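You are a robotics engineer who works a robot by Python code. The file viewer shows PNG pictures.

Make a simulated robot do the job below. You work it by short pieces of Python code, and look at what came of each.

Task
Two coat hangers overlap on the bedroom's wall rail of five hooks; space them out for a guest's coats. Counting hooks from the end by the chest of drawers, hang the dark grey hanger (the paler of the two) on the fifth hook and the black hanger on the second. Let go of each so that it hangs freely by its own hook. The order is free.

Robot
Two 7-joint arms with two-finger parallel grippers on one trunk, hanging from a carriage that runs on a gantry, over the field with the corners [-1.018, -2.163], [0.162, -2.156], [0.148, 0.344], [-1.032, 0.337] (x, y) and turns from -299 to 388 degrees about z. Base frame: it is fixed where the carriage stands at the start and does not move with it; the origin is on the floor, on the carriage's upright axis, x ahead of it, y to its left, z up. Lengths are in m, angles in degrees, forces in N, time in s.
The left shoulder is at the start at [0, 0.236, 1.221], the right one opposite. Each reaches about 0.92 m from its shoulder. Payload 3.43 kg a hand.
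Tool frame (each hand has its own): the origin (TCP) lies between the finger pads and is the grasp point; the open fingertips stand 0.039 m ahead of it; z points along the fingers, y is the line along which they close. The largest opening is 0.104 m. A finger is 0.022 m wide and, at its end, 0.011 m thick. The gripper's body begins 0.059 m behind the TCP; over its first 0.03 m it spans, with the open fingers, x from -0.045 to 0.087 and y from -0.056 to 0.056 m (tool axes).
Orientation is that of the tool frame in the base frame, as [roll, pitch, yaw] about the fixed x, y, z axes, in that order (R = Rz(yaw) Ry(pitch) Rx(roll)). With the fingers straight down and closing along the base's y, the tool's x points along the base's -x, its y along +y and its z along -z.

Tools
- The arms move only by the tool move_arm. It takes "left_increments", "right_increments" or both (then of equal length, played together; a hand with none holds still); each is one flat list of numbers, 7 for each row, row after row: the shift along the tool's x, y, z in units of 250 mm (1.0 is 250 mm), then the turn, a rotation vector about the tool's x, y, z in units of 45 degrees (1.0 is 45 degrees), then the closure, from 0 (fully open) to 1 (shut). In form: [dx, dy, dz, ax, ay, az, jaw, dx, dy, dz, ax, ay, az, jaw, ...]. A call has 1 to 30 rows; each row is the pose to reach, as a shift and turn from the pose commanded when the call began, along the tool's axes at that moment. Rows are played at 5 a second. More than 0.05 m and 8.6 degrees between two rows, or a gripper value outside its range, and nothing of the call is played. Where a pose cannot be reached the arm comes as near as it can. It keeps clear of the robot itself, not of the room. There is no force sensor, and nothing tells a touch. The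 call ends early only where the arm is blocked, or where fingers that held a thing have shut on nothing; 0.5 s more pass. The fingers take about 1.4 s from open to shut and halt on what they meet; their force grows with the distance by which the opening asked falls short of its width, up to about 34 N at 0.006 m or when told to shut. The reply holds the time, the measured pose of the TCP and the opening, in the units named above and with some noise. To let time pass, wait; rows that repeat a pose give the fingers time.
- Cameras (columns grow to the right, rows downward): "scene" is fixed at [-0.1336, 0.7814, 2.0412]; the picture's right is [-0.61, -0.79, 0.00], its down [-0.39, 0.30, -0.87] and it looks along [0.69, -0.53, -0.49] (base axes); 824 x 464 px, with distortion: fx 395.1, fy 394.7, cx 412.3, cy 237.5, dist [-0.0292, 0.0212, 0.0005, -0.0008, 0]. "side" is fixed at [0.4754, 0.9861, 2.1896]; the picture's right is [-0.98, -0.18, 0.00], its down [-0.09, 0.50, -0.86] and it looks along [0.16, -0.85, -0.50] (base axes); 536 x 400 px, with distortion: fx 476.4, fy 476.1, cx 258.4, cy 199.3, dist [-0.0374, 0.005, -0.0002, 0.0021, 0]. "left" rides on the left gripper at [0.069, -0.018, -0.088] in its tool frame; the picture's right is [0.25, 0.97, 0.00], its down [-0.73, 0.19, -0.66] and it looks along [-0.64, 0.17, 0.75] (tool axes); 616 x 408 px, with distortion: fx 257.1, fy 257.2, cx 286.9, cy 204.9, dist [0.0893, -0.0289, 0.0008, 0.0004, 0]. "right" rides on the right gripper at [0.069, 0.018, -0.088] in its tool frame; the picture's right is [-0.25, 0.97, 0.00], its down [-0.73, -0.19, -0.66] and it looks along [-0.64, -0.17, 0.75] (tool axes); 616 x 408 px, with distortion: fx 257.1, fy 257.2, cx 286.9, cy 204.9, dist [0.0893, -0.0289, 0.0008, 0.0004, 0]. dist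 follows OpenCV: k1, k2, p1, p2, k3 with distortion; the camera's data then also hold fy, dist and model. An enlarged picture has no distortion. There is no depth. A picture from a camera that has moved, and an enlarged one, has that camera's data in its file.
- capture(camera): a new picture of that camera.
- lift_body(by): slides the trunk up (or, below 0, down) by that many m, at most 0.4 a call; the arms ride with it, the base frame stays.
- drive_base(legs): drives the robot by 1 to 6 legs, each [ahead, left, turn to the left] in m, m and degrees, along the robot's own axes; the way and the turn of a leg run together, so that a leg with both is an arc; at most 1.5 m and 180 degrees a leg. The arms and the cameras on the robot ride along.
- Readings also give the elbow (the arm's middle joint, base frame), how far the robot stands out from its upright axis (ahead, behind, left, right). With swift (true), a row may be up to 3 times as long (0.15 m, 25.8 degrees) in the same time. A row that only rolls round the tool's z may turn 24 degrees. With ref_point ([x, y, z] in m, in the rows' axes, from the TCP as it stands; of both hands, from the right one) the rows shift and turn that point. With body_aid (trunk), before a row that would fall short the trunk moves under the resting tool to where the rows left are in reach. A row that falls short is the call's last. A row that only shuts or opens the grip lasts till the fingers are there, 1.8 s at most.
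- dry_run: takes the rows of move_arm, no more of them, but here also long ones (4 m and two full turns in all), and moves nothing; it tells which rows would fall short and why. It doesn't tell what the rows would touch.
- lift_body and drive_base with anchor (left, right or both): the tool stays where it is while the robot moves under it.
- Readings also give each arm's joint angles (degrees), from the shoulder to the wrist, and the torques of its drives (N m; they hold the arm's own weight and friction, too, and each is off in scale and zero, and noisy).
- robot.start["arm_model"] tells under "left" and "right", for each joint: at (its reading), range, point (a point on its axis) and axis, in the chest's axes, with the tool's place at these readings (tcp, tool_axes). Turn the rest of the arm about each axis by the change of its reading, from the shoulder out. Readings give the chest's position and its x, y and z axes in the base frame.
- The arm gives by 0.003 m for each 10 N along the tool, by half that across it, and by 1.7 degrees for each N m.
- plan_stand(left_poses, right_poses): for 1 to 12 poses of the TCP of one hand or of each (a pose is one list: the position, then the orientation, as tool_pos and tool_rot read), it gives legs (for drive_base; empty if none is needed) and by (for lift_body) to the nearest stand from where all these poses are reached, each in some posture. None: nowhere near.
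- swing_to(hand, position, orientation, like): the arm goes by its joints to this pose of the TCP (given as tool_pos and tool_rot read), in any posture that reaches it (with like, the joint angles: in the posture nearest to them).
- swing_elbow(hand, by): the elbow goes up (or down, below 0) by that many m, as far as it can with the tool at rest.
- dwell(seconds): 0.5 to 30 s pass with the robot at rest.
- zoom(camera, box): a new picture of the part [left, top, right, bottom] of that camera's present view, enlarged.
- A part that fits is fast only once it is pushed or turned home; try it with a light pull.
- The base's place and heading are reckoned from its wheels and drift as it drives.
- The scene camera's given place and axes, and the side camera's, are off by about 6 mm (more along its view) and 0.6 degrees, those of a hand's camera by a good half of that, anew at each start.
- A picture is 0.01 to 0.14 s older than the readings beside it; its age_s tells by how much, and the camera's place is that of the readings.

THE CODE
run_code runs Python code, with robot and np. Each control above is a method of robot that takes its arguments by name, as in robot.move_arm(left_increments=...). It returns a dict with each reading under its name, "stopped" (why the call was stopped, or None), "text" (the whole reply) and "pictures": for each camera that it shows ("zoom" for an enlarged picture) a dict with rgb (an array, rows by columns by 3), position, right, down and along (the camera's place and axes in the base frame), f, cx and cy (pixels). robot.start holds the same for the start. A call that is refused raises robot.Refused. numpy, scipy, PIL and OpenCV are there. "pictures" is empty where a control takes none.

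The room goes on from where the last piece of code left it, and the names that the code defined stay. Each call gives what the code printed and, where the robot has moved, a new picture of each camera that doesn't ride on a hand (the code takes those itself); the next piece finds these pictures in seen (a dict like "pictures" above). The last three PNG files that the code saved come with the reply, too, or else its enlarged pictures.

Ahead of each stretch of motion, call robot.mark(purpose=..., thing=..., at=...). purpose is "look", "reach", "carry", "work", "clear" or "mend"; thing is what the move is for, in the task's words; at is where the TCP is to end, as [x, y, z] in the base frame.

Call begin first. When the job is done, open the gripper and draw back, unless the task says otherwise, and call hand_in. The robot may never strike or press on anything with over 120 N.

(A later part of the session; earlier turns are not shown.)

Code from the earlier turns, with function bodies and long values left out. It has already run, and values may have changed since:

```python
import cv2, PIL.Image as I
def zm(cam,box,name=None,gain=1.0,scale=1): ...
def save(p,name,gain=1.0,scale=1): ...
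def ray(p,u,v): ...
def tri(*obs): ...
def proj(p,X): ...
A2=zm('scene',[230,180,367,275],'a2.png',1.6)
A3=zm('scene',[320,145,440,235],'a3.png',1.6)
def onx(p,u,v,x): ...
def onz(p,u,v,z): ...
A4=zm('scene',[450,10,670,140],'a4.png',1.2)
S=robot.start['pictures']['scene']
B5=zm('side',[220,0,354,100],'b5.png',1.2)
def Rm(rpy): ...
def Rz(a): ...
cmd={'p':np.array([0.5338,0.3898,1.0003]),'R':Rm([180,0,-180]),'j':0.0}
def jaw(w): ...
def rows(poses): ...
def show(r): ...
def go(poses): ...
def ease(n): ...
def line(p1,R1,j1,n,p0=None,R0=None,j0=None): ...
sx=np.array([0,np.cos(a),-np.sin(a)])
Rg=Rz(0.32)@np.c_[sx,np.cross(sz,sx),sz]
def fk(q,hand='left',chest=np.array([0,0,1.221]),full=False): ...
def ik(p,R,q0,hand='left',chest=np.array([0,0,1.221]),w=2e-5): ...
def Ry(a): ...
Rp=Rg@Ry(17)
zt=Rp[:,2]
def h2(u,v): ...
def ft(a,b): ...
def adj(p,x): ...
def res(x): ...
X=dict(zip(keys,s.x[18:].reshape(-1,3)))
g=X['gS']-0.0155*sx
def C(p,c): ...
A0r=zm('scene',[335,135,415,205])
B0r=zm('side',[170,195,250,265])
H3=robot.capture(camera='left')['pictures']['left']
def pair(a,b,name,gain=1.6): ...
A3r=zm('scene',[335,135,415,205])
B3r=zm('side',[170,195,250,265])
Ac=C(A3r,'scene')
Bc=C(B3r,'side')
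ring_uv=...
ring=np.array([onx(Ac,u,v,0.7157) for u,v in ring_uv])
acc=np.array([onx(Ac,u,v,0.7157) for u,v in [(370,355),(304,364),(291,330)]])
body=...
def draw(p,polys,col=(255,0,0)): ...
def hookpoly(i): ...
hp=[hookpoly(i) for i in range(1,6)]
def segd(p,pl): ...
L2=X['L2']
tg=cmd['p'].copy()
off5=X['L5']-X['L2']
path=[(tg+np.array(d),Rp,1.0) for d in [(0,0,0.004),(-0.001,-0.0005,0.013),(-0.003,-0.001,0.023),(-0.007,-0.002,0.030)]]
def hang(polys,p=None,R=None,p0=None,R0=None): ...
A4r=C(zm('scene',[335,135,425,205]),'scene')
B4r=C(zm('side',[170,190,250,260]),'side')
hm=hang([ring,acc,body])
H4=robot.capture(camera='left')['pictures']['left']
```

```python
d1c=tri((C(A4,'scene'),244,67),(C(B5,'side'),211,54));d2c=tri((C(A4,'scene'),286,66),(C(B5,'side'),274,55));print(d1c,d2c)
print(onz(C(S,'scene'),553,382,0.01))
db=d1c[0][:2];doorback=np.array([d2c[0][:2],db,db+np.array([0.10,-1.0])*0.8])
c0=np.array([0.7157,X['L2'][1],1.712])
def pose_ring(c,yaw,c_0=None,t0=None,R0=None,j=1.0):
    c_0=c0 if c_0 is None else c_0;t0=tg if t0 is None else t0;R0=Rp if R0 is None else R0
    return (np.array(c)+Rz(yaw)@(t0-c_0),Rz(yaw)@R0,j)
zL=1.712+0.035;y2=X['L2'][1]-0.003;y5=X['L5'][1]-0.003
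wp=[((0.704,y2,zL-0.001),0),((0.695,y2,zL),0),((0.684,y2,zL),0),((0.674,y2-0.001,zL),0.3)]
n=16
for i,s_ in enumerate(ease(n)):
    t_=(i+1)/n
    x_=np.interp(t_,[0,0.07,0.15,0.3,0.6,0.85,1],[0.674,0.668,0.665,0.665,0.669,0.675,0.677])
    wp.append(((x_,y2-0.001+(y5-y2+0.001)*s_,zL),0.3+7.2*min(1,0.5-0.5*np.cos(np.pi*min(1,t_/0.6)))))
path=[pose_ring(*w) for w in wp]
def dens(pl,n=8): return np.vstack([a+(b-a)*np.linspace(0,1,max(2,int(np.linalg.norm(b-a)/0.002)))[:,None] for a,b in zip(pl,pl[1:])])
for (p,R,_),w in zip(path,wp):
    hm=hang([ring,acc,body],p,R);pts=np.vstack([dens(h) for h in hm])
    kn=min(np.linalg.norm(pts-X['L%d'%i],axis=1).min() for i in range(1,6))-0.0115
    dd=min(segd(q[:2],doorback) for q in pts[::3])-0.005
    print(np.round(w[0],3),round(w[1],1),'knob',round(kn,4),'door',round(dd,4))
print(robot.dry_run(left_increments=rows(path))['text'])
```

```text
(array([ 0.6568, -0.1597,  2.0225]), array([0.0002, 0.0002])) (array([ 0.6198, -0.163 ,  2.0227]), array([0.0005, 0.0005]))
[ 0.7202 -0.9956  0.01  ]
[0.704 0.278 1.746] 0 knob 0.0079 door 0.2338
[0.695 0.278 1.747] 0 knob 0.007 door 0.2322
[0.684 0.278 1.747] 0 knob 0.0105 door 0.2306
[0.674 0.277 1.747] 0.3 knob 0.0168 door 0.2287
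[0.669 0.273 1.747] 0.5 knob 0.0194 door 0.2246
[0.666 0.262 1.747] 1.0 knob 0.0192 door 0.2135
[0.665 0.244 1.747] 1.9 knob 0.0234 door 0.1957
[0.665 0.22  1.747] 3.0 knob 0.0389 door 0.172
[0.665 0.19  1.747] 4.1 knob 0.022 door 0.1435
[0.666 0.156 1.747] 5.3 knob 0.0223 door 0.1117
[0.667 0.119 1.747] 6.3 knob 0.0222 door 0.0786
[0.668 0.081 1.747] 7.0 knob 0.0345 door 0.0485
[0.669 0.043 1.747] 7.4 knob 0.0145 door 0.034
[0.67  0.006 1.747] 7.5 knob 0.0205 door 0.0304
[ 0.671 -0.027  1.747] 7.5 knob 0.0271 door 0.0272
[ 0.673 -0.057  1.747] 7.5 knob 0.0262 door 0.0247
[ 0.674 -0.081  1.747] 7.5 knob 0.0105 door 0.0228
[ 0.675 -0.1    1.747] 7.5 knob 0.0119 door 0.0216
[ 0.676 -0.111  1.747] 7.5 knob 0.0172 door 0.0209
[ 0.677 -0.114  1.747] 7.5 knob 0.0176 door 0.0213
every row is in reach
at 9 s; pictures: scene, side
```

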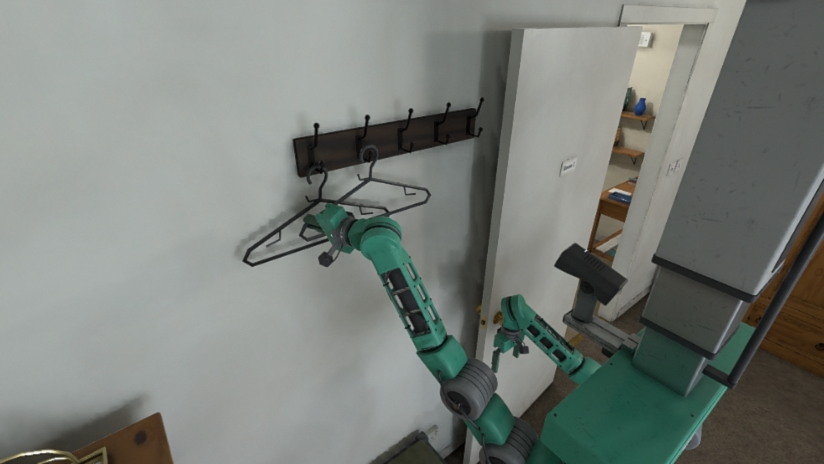

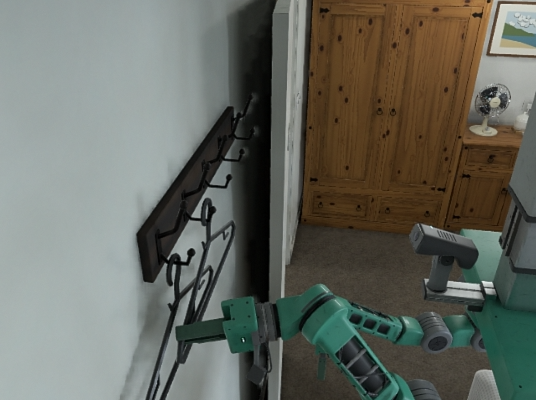

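```python
wp=[((0.704,y2,zL-0.001),0),((0.695,y2,zL),0),((0.684,y2,zL),0),((0.674,y2-0.001,zL),0.3)]
n=17
for i,s_ in enumerate(ease(n)):
    t_=(i+1)/n
    x_=np.interp(t_,[0,0.07,0.15,0.3,0.6,0.85,1],[0.674,0.668,0.665,0.664,0.666,0.672,0.677])
    wp.append(((x_,y2-0.001+(y5-y2+0.001)*s_,zL),0.3+7.2*min(1,0.5-0.5*np.cos(np.pi*min(1,t_/0.6)))))
path=[pose_ring(*w) for w in wp]
r5=go(path)
A5r=C(zm('scene',[440,92,530,162]),'scene');B5r=C(zm('side',[215,105,295,175]),'side')
hm=hang([ring,acc,body])
pair(draw(A5r,hm+hp),draw(B5r,hm+hp),'ov.png',1.8);pair(A5r,B5r,'raw.png',1.8)
H5=robot.capture(camera='left')['pictures']['left'];save(draw(C(H5,'hand'),hp[2:4]),'h5.png',1.3,2)
```

```text
stopped None
time_s 13.7
left_tool_pos [0.6333, 0.0509, 1.6166]
left_tool_rot [96.4, 20.9, 115.8]
left_gripper_width 0.0102
left_joint angles [-31.8, 90.3, 37.8, 16.5, 95.7, 90.6, 113.5]
left_joint torques [-0.59, 21.61, 11.51, 5.61, -0.58, -1.36, -0.13]
left_elbow [0.2268, 0.0967, 1.3545]
chest position [-0.0001, -0.0001, 1.2245]
cmd [0.6326 0.0498 1.6162] [ 96.6365  20.7071 116.0338]
ov.png (460, 824, 3) (396, 536, 3)
raw.png (460, 824, 3) (396, 536, 3)
at 14 s; pictures: scene, side, ov.png, raw.png, h5.png
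```

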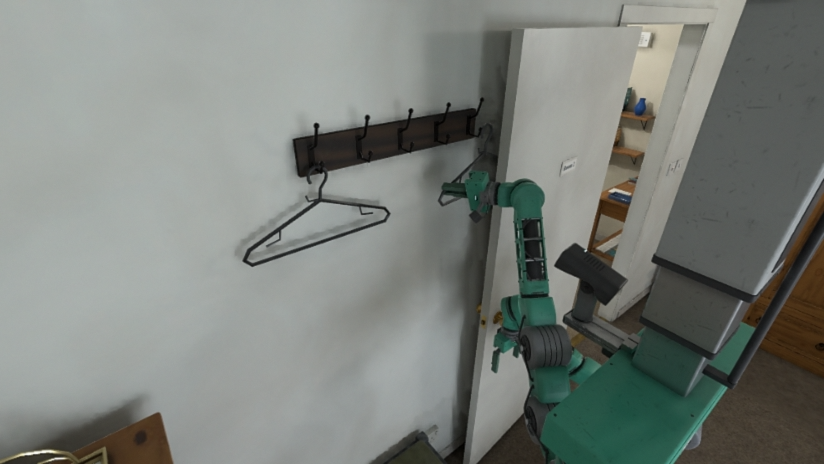

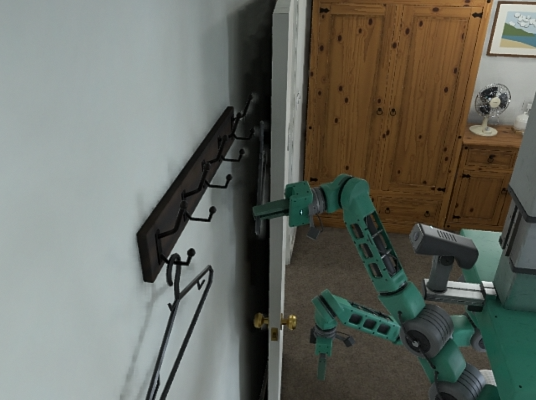

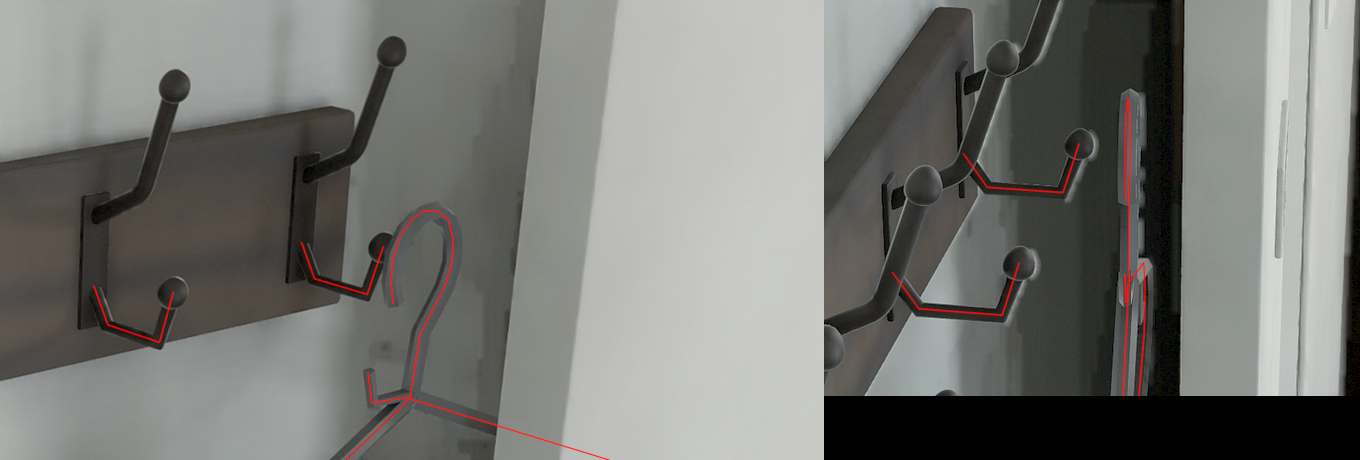

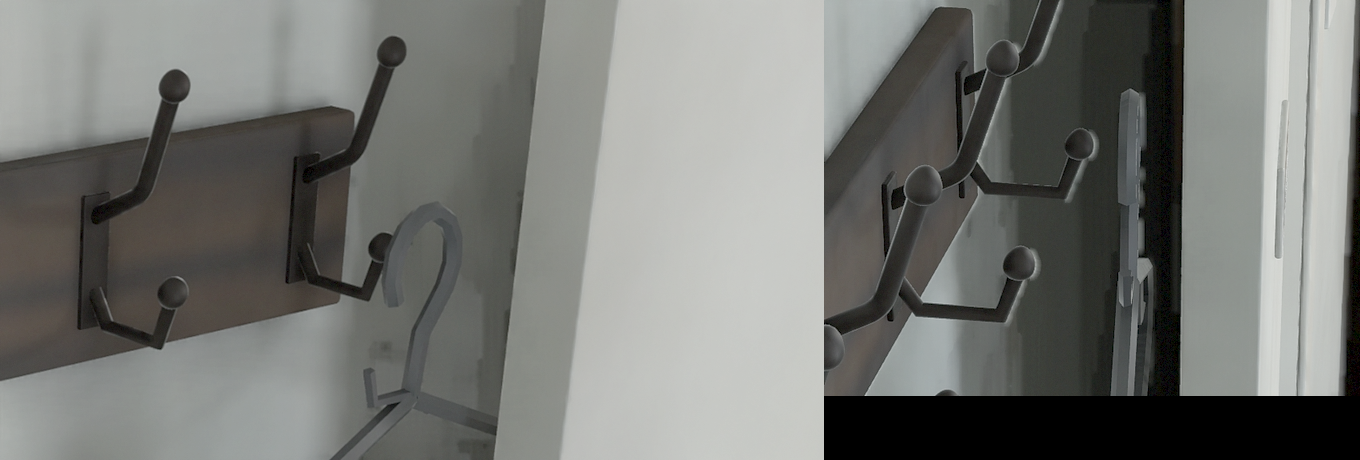

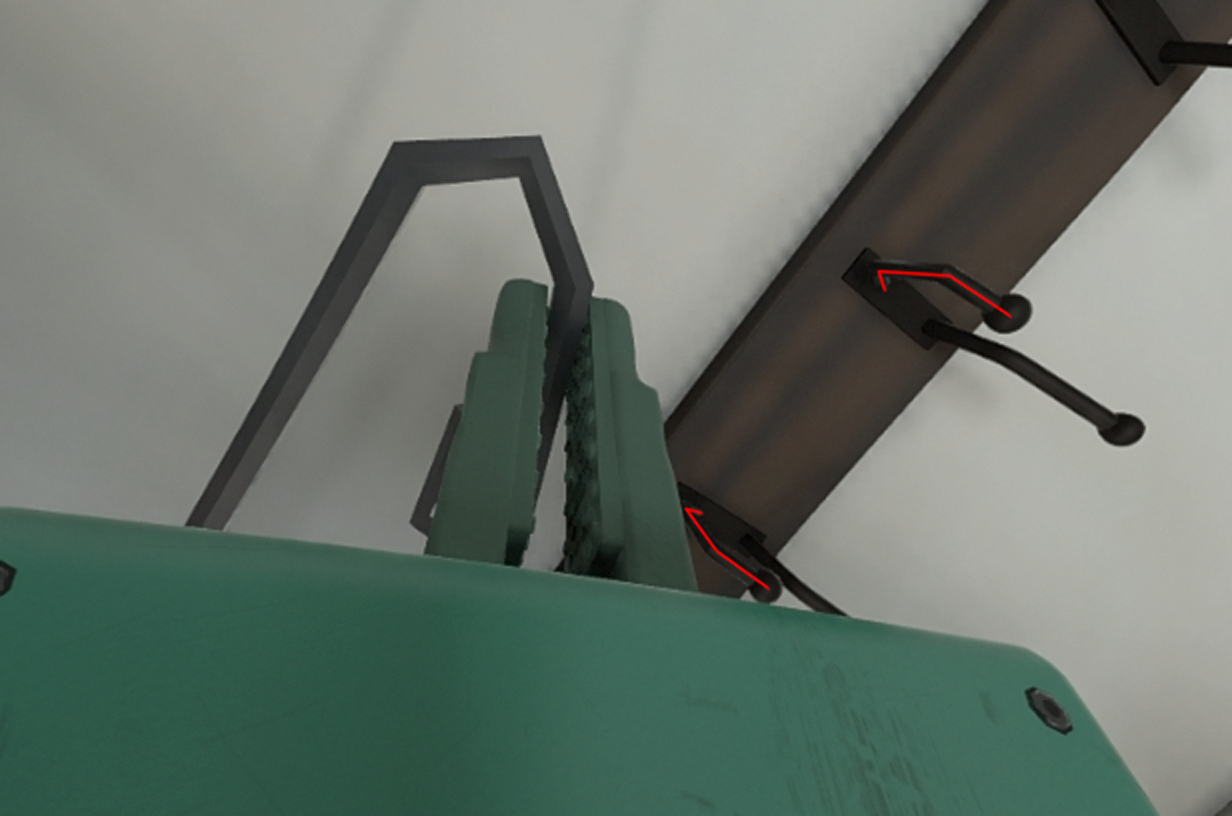

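```python
y5c=X['L5'][1]+0.0007
wp=[((0.681,y5+0.0005,zL+0.0005),7),((0.689,y5+0.0007,zL+0.0005),5.5),((0.698,y5+0.0007,zL+0.0005),3.8),((0.707,y5+0.0007,zL+0.0005),2.2),((0.715,y5+0.001,zL-0.002),1),((0.720,y5+0.002,zL-0.008),0.2),((0.722,y5c,zL-0.017),0),((0.722,y5c,zL-0.026),0),((0.722,y5c,zL-0.032),0),((0.722,y5c,zL-0.0342),0)]
path=[pose_ring(*w) for w in wp]
dr=robot.dry_run(left_increments=rows(path))['text'];print(dr)
if dr.startswith('every'):
    robot.mark(purpose='carry',thing='dark grey hanger',at=[float(x) for x in path[-1][0]])
    r6=go(path)
    A6r=C(zm('scene',[430,102,520,172]),'scene');B6r=C(zm('side',[205,105,285,175]),'side')
    hm=hang([ring,acc,body])
    pair(draw(A6r,hm+hp),draw(B6r,hm+hp),'ov.png',1.8);pair(A6r,B6r,'raw.png',1.8)
    H6=robot.capture(camera='left')['pictures']['left'];save(H6,'h6.png',1.3,2)
```

```text
every row is in reach
stopped None
time_s 16.1
left_tool_pos [0.6988, 0.0562, 1.582]
left_tool_rot [96.3, 20.7, 108.4]
left_gripper_width 0.0102
left_joint angles [-25.8, 90.9, 28.3, 22.4, 111.3, 80.0, 114.8]
left_joint torques [-0.67, 22.64, 12.48, 6.78, -0.69, -1.3, -0.15]
left_elbow [0.2555, 0.1125, 1.3329]
chest position [0.0003, -0.001, 1.2193]
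cmd [0.6994 0.0579 1.582 ] [ 96.6365  20.7071 108.5338]
ov.png (460, 824, 3) (396, 536, 3)
raw.png (460, 824, 3) (396, 536, 3)
at 16 s; pictures: scene, side, ov.png, raw.png, h6.png
```

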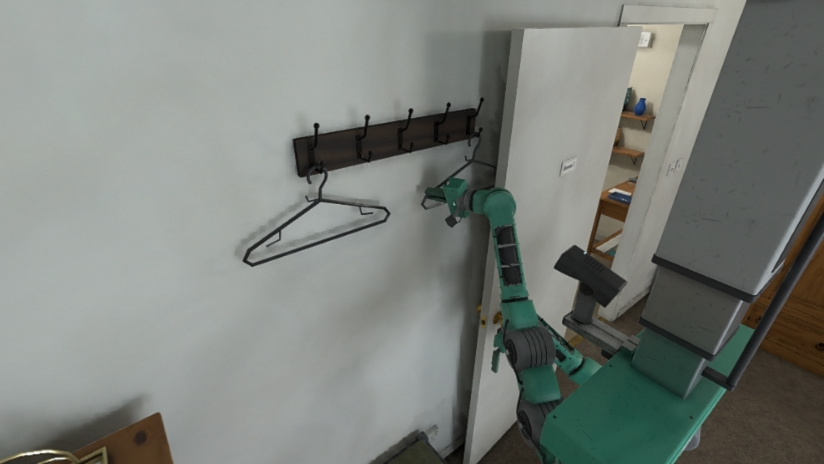

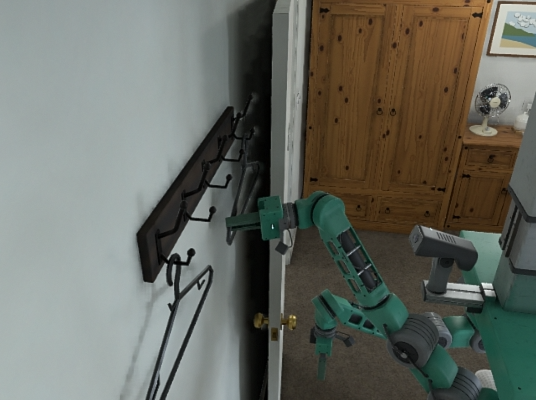

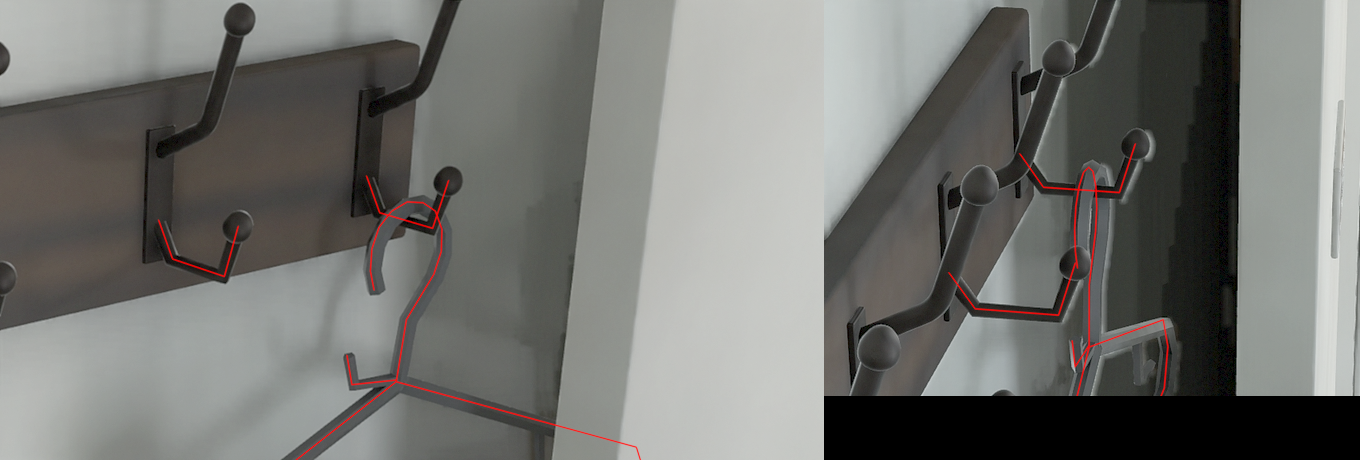

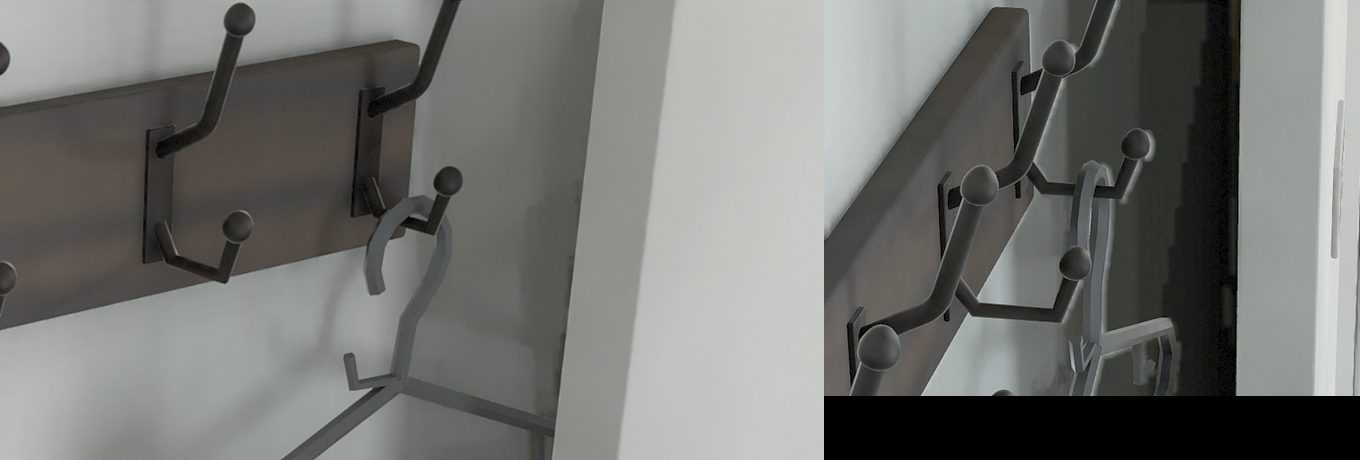

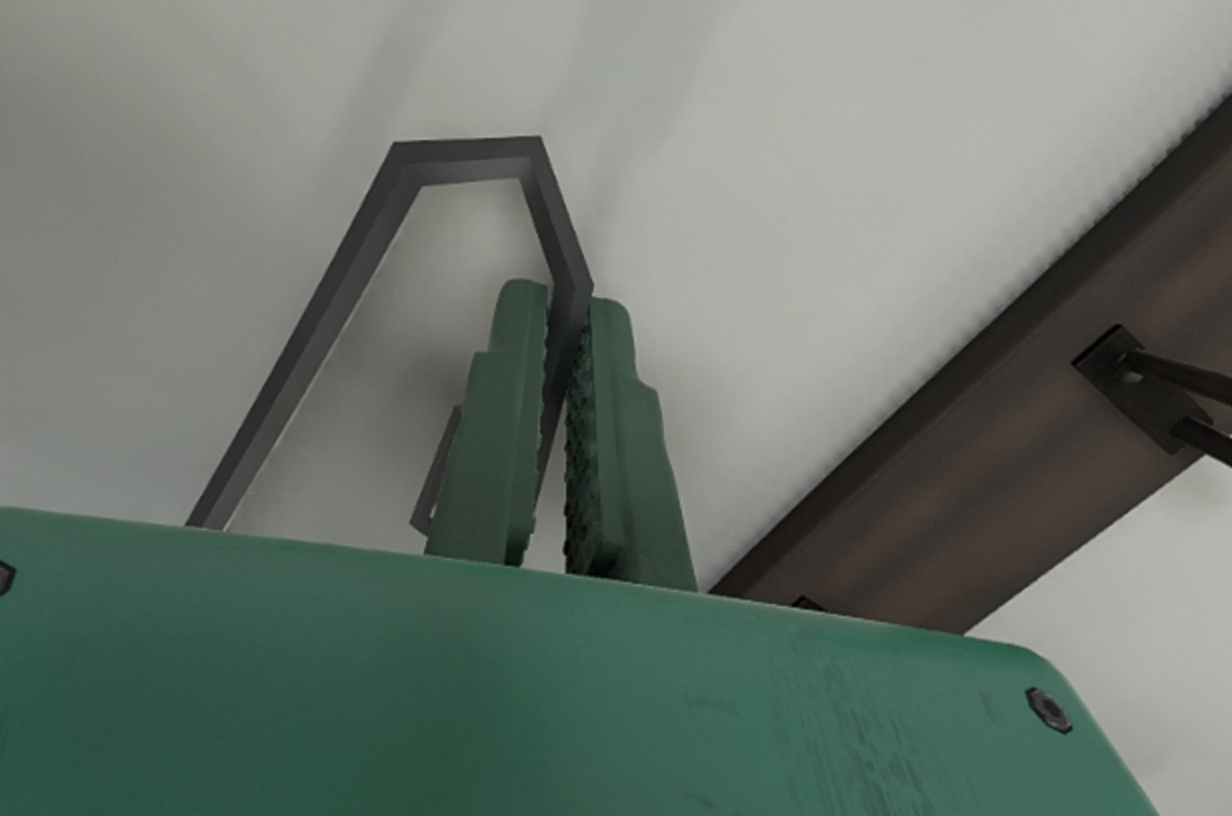

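```python
Rb=Rg@Ry(22);zb=Rb[:,2]
gb=g+np.array([0,0.132,0])-0.114*sx;gb[0]=0.7283
tb=gb-0.024*zb;print(gb,tb)
jo=jaw(0.033)
back=cmd['p']-0.05*zt
rel=[(cmd['p'],Rp,jo)]+line(back,Rp,jo,5,j0=jo)
test=rel+[(back+[-0.02,0.2,0.02],Rp,jo),(tb-0.055*zb,Rb,jo),(tb,Rb,jo),(tb+[0,0.005,0.035],Rb,1),(tb+[-0.06,0,0.035],Rb,1),(tb+[-0.06,-0.135,0.035],Rb,1),(tb+[-0.005,-0.135,0.035],Rb,1),(tb+[-0.005,-0.132,0.0],Rb,1)]
print(robot.dry_run(left_increments=rows(test))['text'])
robot.mark(purpose='clear',thing='dark grey hanger',at=[float(x) for x in back])
hm5=hang([ring,acc,body])
r7=go(rel)
A7r=C(zm('scene',[405,110,545,215]),'scene');B7r=C(zm('side',[170,115,330,255]),'side')
pair(A7r,B7r,'raw.png',1.8)
H7=robot.capture(camera='left')['pictures']['left'];save(H7,'h7.png',1.3,2)
```

```text
[0.7283 0.4824 1.6207] [0.7061 0.4739 1.6241]
left hand would fall short: row 10 (row 10: the arm would meet the robot's body; short by 0.019 m and 0.0 degrees; another posture of the arm reaches the last pose; with body_aid the robot looks for a place from which the rows are in reach)
stopped None
time_s 18.2
left_tool_pos [0.651, 0.0439, 1.5869]
left_tool_rot [96.3, 20.8, 108.4]
left_gripper_width 0.0324
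left_joint angles [-29.4, 81.7, 38.2, 28.2, 106.7, 87.6, 108.3]
left_joint torques [-0.78, 21.69, 11.71, 5.57, -0.7, -1.2, -0.26]
left_elbow [0.2447, 0.101, 1.3044]
chest position [0.0003, -0.001, 1.2193]
cmd [0.6516 0.044  1.5874] [ 96.6365  20.7071 108.5338]
raw.png (460, 824, 3) (396, 536, 3)
at 18 s; pictures: scene, side, raw.png, h7.png
```

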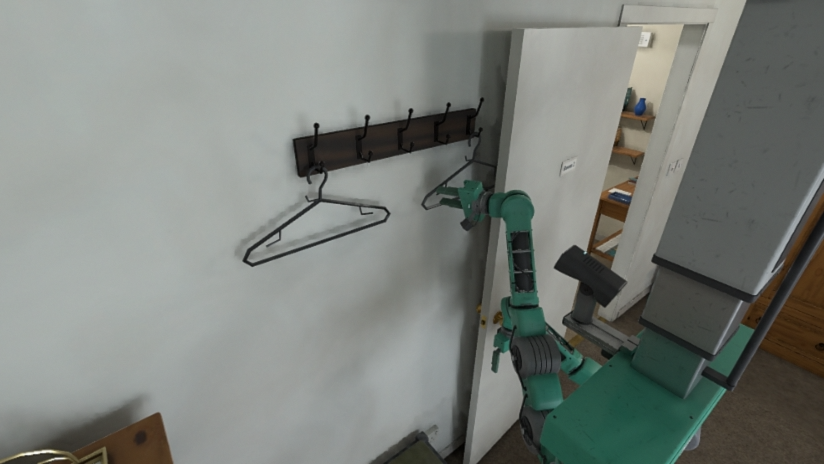

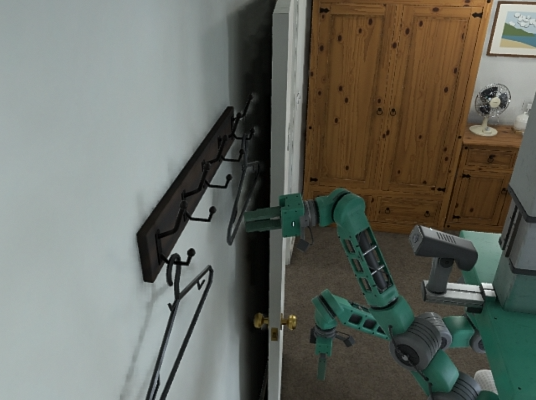

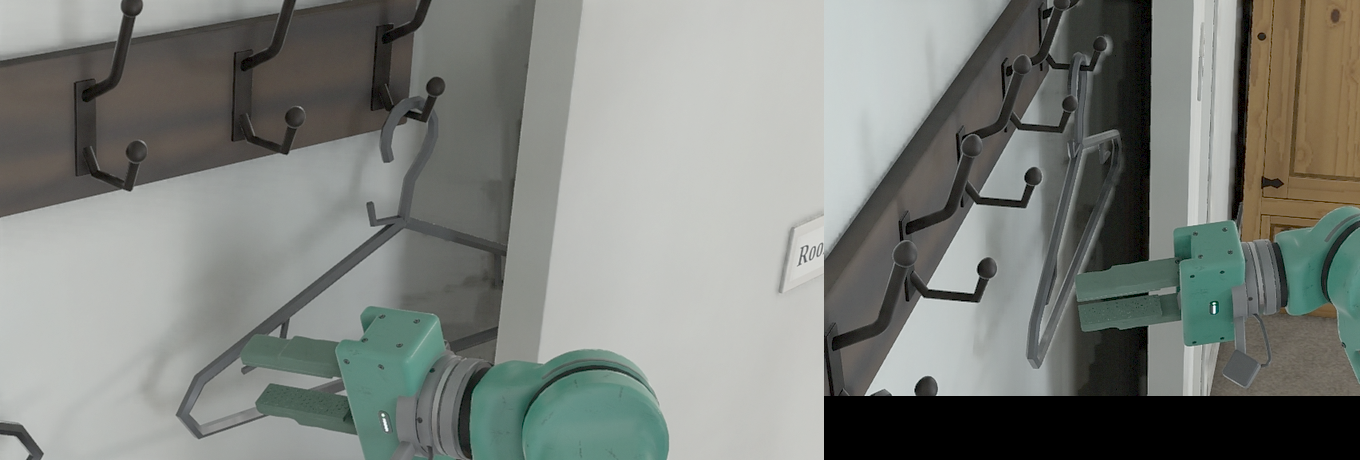

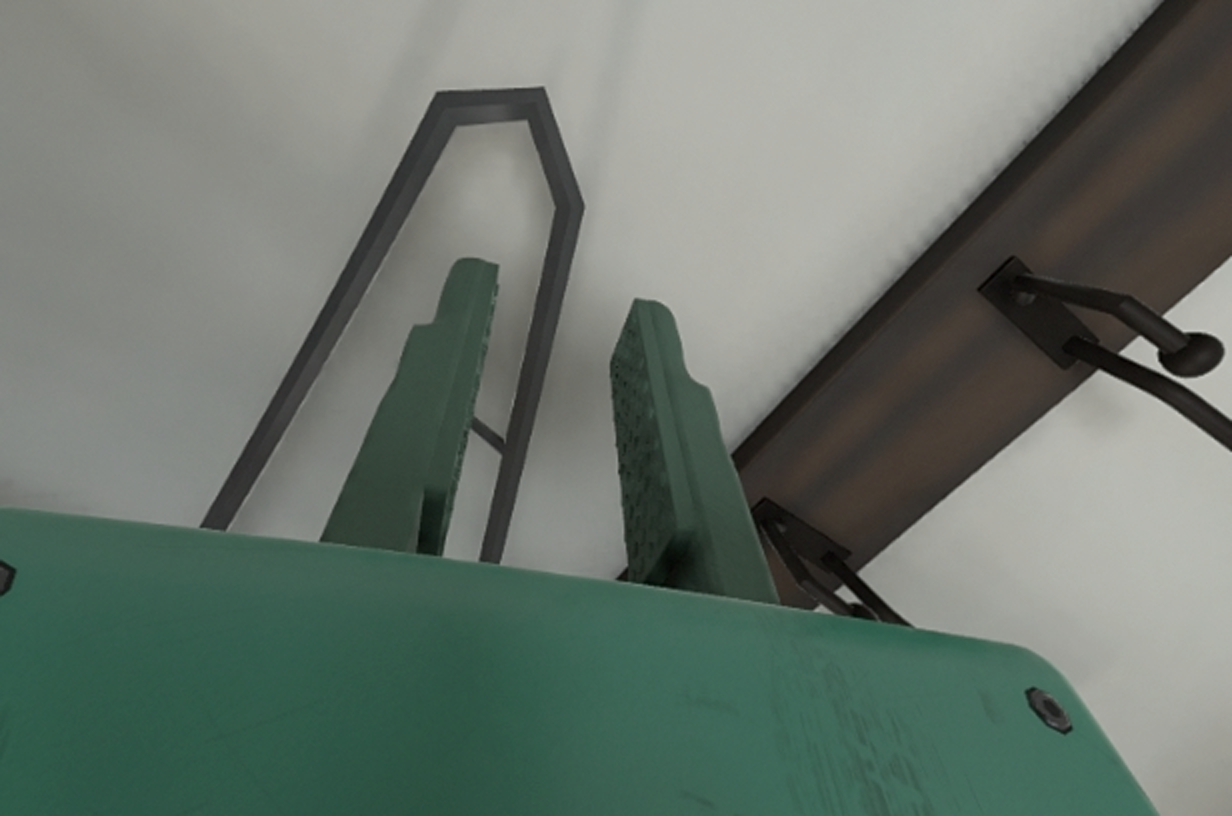

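```python
def trial(gb,Rb,extra=0.0):
    zb=Rb[:,2];tb=gb-0.024*zb
    test=line(tb-0.05*zb,Rb,jo,12)+[(tb-0.03*zb,Rb,jo),(tb-0.01*zb,Rb,jo),(tb,Rb,jo)]+[(tb+np.array(d),Rb,1) for d in [(0,0,0.01),(-0.003,0,0.022+extra/2),(-0.008,-0.002,0.031+extra),(-0.018,-0.003,0.035+extra),(-0.06,-0.003,0.035),(-0.06,-0.07,0.035),(-0.06,-0.135,0.035),(-0.015,-0.135,0.035+extra),(-0.006,-0.133,0.02+extra),(-0.006,-0.132,0.0)]]
    return robot.dry_run(left_increments=rows(test))['text']
for u in (0.075,0.095):
    for psi in (17,19,22):
        gb=g+np.array([0,0.132,0])+(u-0.189)*sx;gb[0]=0.7283
        for ex in (0,0.008):
            print(u,psi,ex,trial(gb,Rg@Ry(psi),ex)[:150])
Rh=Rz(0.32)@np.c_[[0,1,0],[0,0,1],[1,0,0]]
for y in (0.413,0.37):
    for psi in (10,15):
        print('bottom',y,psi,trial(np.array([0.7283,y,1.5322]),Rh@Ry(psi),0.008)[:150])
```

```text
0.075 17 0 left hand would fall short: row 18 (row 18: the arm would meet the robot's body; short by 0.01 m and 0.0 degrees; another posture of the arm reaches t
0.075 17 0.008 left hand would fall short: row 17, 18, 19 (row 17: the arm would meet the robot's body; short by 0.005 m and 0.0 degrees; another posture of the arm 
0.075 19 0 every row is in reach
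0.075 19 0.008 left hand would fall short: row 18, 19 (row 18: the arm would meet the robot's body; short by 0.012 m and 0.0 degrees; another posture of the arm reac
0.075 22 0 left hand would fall short: row 18 (row 18: the arm would meet the robot's body; short by 0.011 m and 0.0 degrees; another posture of the arm reaches 
0.075 22 0.008 left hand would fall short: row 17, 18, 19 (row 17: the arm would meet the robot's body; short by 0.006 m and 0.0 degrees; another posture of the arm 
0.095 17 0 left hand would fall short: row 15, 16, 17, 18, 19 (row 15: joint 5 at its end (1 is at the shoulder); short by 0.009 m and 0.0 degrees; another postu
0.095 17 0.008 left hand would fall short: row 15, 16, 17, 18, 19 (row 15: joint 5 at its end (1 is at the shoulder); short by 0.009 m and 0.0 degrees; another postu
0.095 19 0 every row is in reach
0.095 19 0.008 left hand would fall short: row 18, 19 (row 18: the arm would meet the robot's body; short by 0.015 m and 0.0 degrees; another posture of the arm reac
0.095 22 0 left hand would fall short: row 18 (row 18: the arm would meet the robot's body; short by 0.007 m and 0.0 degrees; another posture of the arm reaches 
0.095 22 0.008 left hand would fall short: row 17, 18, 19 (row 17: the arm would meet the robot's body; short by 0.004 m and 0.0 degrees; another posture of the arm 
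bottom 0.413 10 every row is in reach
bottom 0.413 15 every row is in reach
bottom 0.37 10 every row is in reach
bottom 0.37 15 every row is in reach
at 18 s; pictures: scene, side
```

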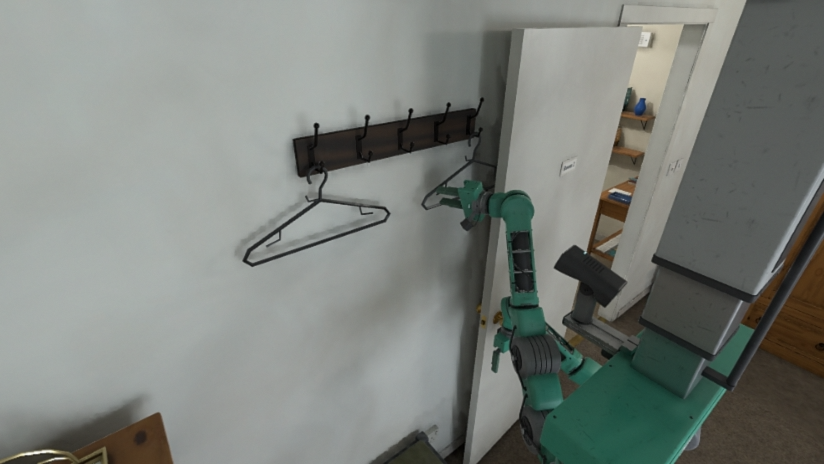

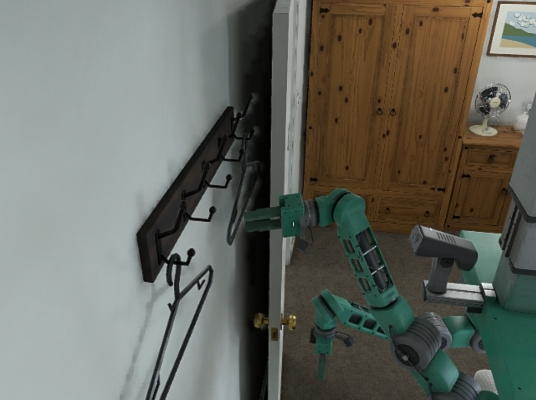

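```python
print(onx(C(A2,'scene'),190,412,0.7275),onx(C(A3,'scene'),443,382,0.7295))
Rb=Rh@Ry(13);zb=Rb[:,2]
gb=np.array([0.7283,0.410,1.5325]);tb=gb-0.023*zb
print(trial(gb,Rb,0.01))
p0=cmd['p'].copy()
path=line(tb-0.05*zb,Rb,jo,13)
path=[(p+np.array([-0.012*np.sin(np.pi*s_),0,0]),R,j) for (p,R,j),s_ in zip(path,ease(13))]
dr=robot.dry_run(left_increments=rows(path))['text'];print(dr)
if dr.startswith('every'):
    robot.mark(purpose='reach',thing='black hanger',at=[float(x) for x in tb])
    r8=go(path)
    offb=np.array([0.0128,X['L1'][1]-X['L2'][1],0])
    bl=[ring+offb,acc+offb,body+offb]
    A8r=C(zm('scene',[235,150,415,280]),'scene');B8r=C(zm('side',[130,240,290,400]),'side')
    pair(draw(A8r,bl),draw(B8r,bl),'ov.png',1.8)
    H8=robot.capture(camera='left')['pictures']['left'];save(draw(C(H8,'hand'),[dens(b) for b in bl]),'h8.png',1.3,2)
```

```text
[0.7275 0.6038 1.5326] [0.7295 0.2205 1.5353]
every row is in reach
every row is in reach
stopped None
time_s 21.3
left_tool_pos [0.6565, 0.3937, 1.5331]
left_tool_rot [89.8, 0.1, 103.3]
left_gripper_width 0.0324
left_joint angles [13.5, 53.0, 54.4, 48.3, 158.5, 77.3, 68.2]
left_joint torques [-0.08, 19.77, 11.51, 4.67, 0.07, -1.31, -0.21]
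left_elbow [0.2621, 0.3012, 1.2038]
chest position [0.0002, 0.0001, 1.2168]
cmd [0.6573 0.3932 1.5325] [ 90.     0.   103.32]
ov.png (460, 824, 3) (396, 536, 3)
at 21 s; pictures: scene, side, ov.png, h8.png
```

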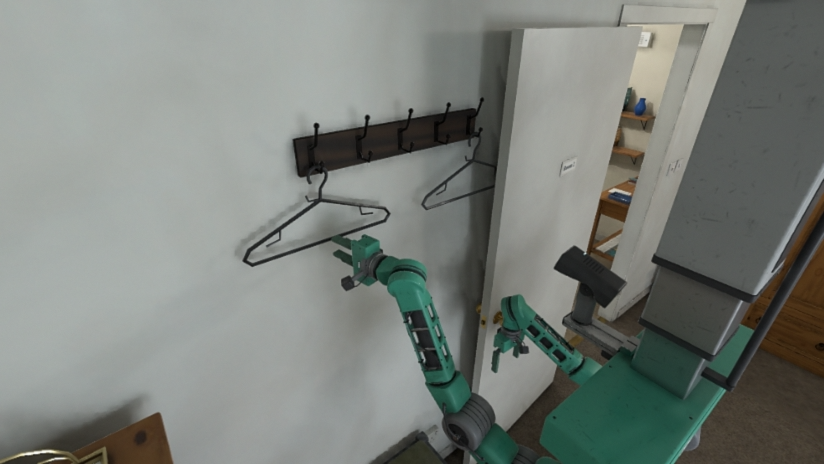

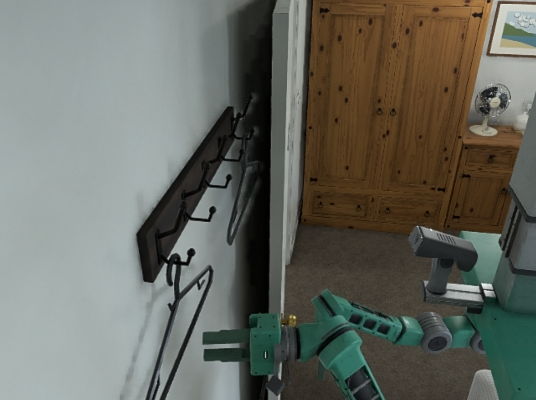

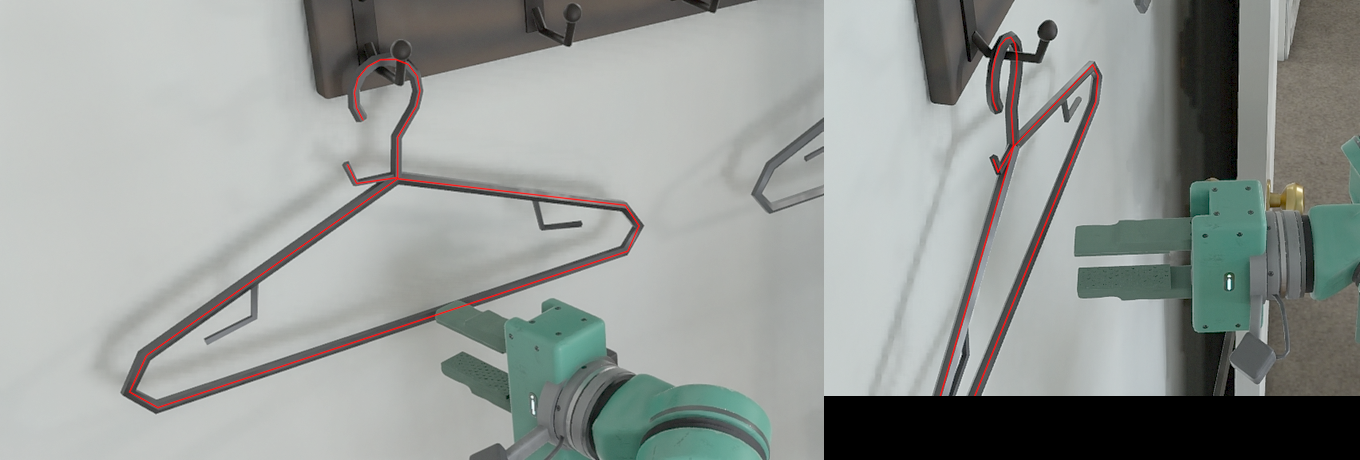

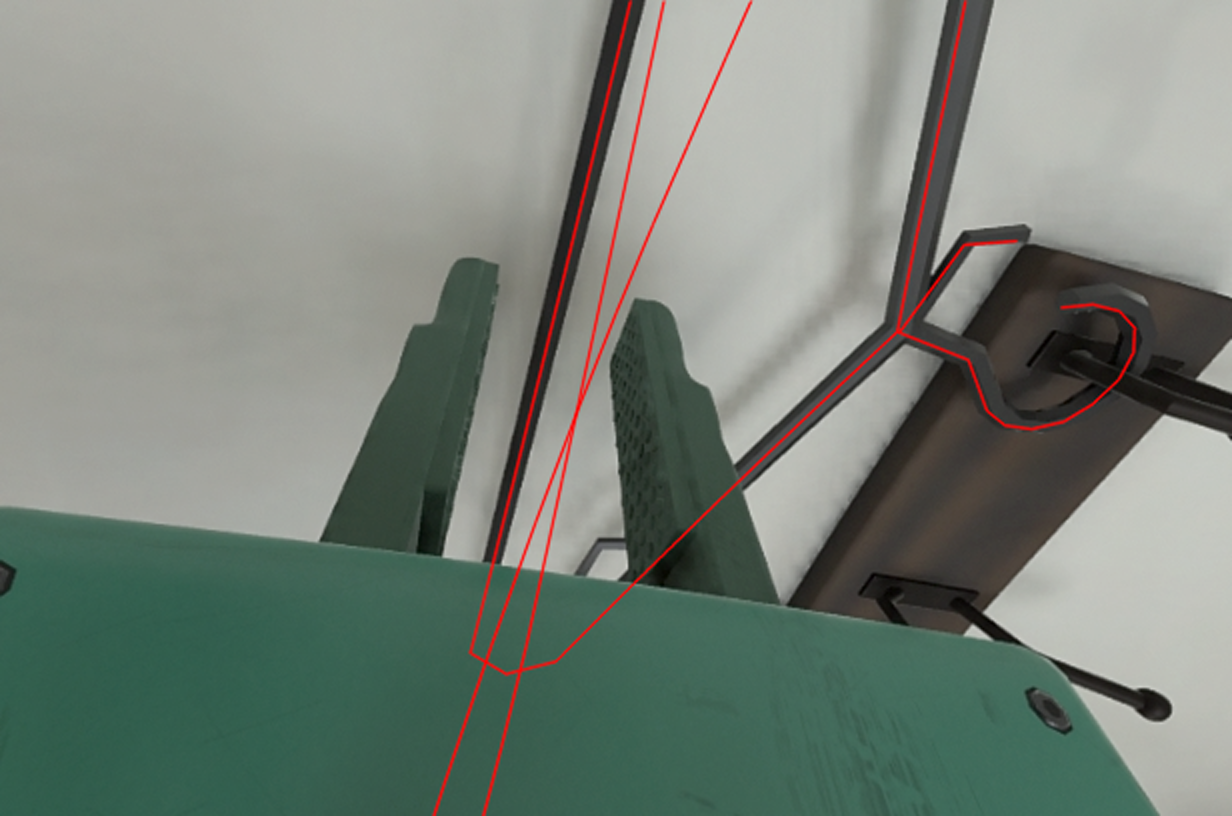

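```python
path=line(tb,Rb,jo,5)+[(tb,Rb,1.0)]
r9=go(path)
A9r=C(zm('scene',[275,145,385,225]),'scene');B9r=C(zm('side',[145,230,225,305]),'side')
pair(draw(A9r,bl),draw(B9r,bl),'ov.png',1.8)
H9=robot.capture(camera='left')['pictures']['left'];save(draw(C(H9,'hand'),[dens(b) for b in bl[:2]]),'h9.png',1.3,2)
```

```text
stopped None
time_s 24.0
left_tool_pos [0.706, 0.4049, 1.5338]
left_tool_rot [89.7, 0.2, 103.3]
left_gripper_width 0.0102
left_joint angles [13.5, 62.4, 46.1, 40.7, 161.3, 69.2, 71.0]
left_joint torques [-0.77, 20.13, 11.07, 4.13, -0.05, -0.78, -0.22]
left_elbow [0.2775, 0.3029, 1.2282]
chest position [0.0004, 0.0002, 1.2168]
cmd [0.7059 0.4047 1.5325] [ 90.     0.   103.32]
ov.png (460, 824, 3) (396, 536, 3)
at 24 s; pictures: scene, side, ov.png, h9.png
```

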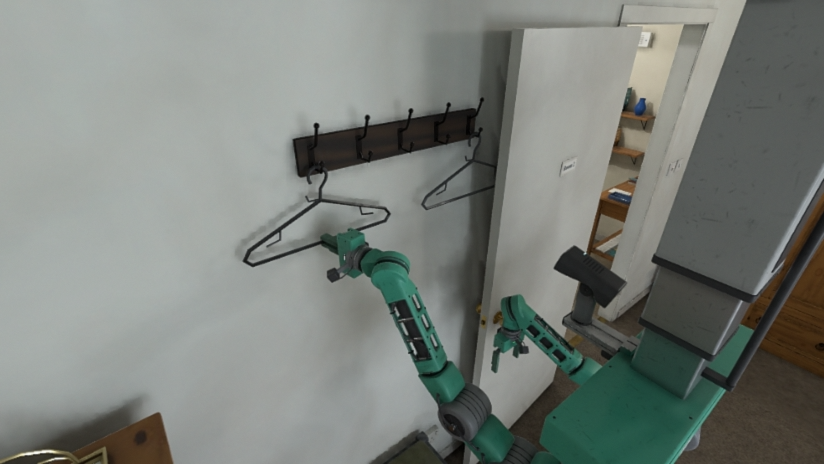

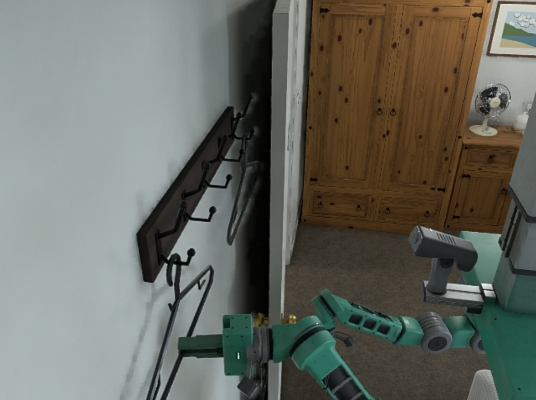

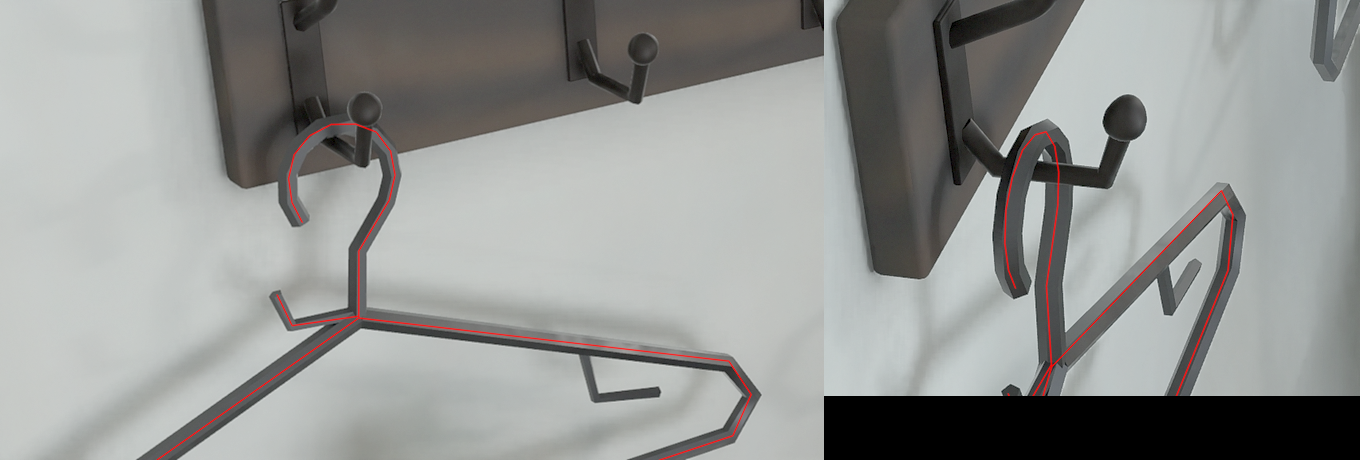

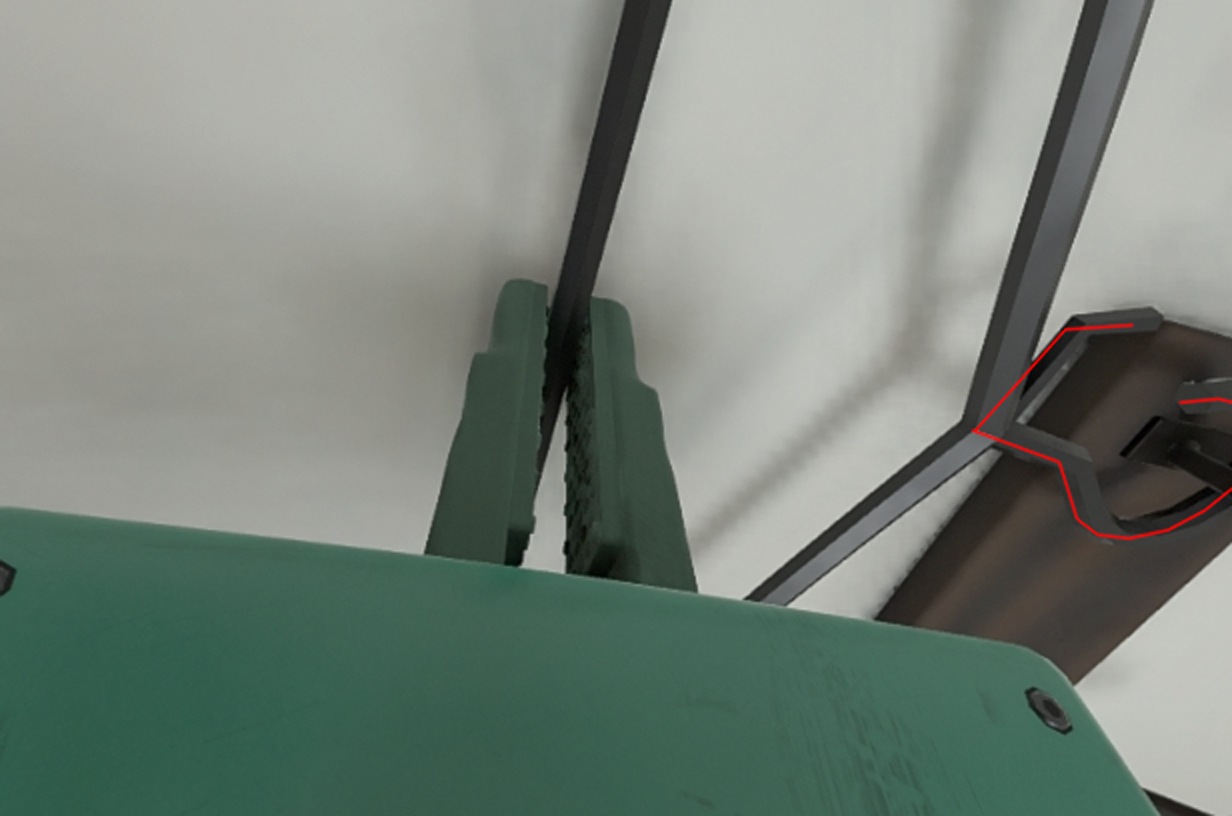

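```python
cb=c0+offb
def pb(c,j=1.0): return pose_ring(c,0,cb,tb,Rb,j)
y1=X['L1'][1]
wp=[(0.7283,y1,1.716),(0.727,y1-0.0005,1.725),(0.724,y1-0.0015,1.735),(0.718,y1-0.0025,1.743),(0.710,y1-0.003,zL-0.0005),(0.700,y1-0.003,zL),(0.689,y1-0.003,zL),(0.678,y1-0.0035,zL)]
n=8
for i,s_ in enumerate(ease(n)):
    t_=(i+1)/n
    wp.append((np.interp(t_,[0,0.125,0.25,0.6,0.85,1],[0.678,0.670,0.666,0.666,0.671,0.678]),y1-0.0035+(y2-y1+0.0035)*s_,zL))
path=[pb(w) for w in wp]
for (p,R,_),w in zip(path,wp):
    pts=np.vstack([dens(h) for h in hang(bl,p,R,tb,Rb)])
    print(np.round(w,3),round(min(np.linalg.norm(pts-X['L%d'%i],axis=1).min() for i in range(1,6))-0.0115,4),'grey',round(np.linalg.norm(pts[:,None]-dens(hm5[2])[None],axis=2).min()-0.01,4))
dr=robot.dry_run(left_increments=rows(path))['text'];print(dr)
print('grey left tip',hm5[2][2],'black right tip at hook 2',body[5])
print(tri((A8r,757,193),(B8r,1142-824,6)))
```

```text
[0.728 0.413 1.716] 0.0231 grey 0.1051
[0.727 0.413 1.725] 0.0201 grey 0.1052
[0.724 0.412 1.735] 0.018 grey 0.1057
[0.718 0.411 1.743] 0.0155 grey 0.1066
[0.71  0.41  1.746] 0.0116 grey 0.1075
[0.7   0.41  1.747] 0.0074 grey 0.109
[0.689 0.41  1.747] 0.008 grey 0.1113
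[0.678 0.41  1.747] 0.0136 grey 0.1142
[0.67  0.405 1.747] 0.0173 grey 0.1128
[0.666 0.39  1.747] 0.018 grey 0.1025
[0.666 0.369 1.747] 0.0251 grey 0.0859
[0.666 0.344 1.747] 0.0372 grey 0.0689
[0.667 0.319 1.747] 0.0208 grey 0.0547
[0.669 0.297 1.747] 0.0166 grey 0.0444
[0.672 0.283 1.747] 0.0191 grey 0.0387
[0.678 0.278 1.747] 0.0142 grey 0.0325
every row is in reach
grey left tip [0.7215 0.0945 1.5513] black right tip at hook 2 [0.7168 0.0772 1.5517]
(array([0.7157, 0.0974, 1.553 ]), array([0.0018, 0.0018]))
at 24 s; pictures: scene, side
```

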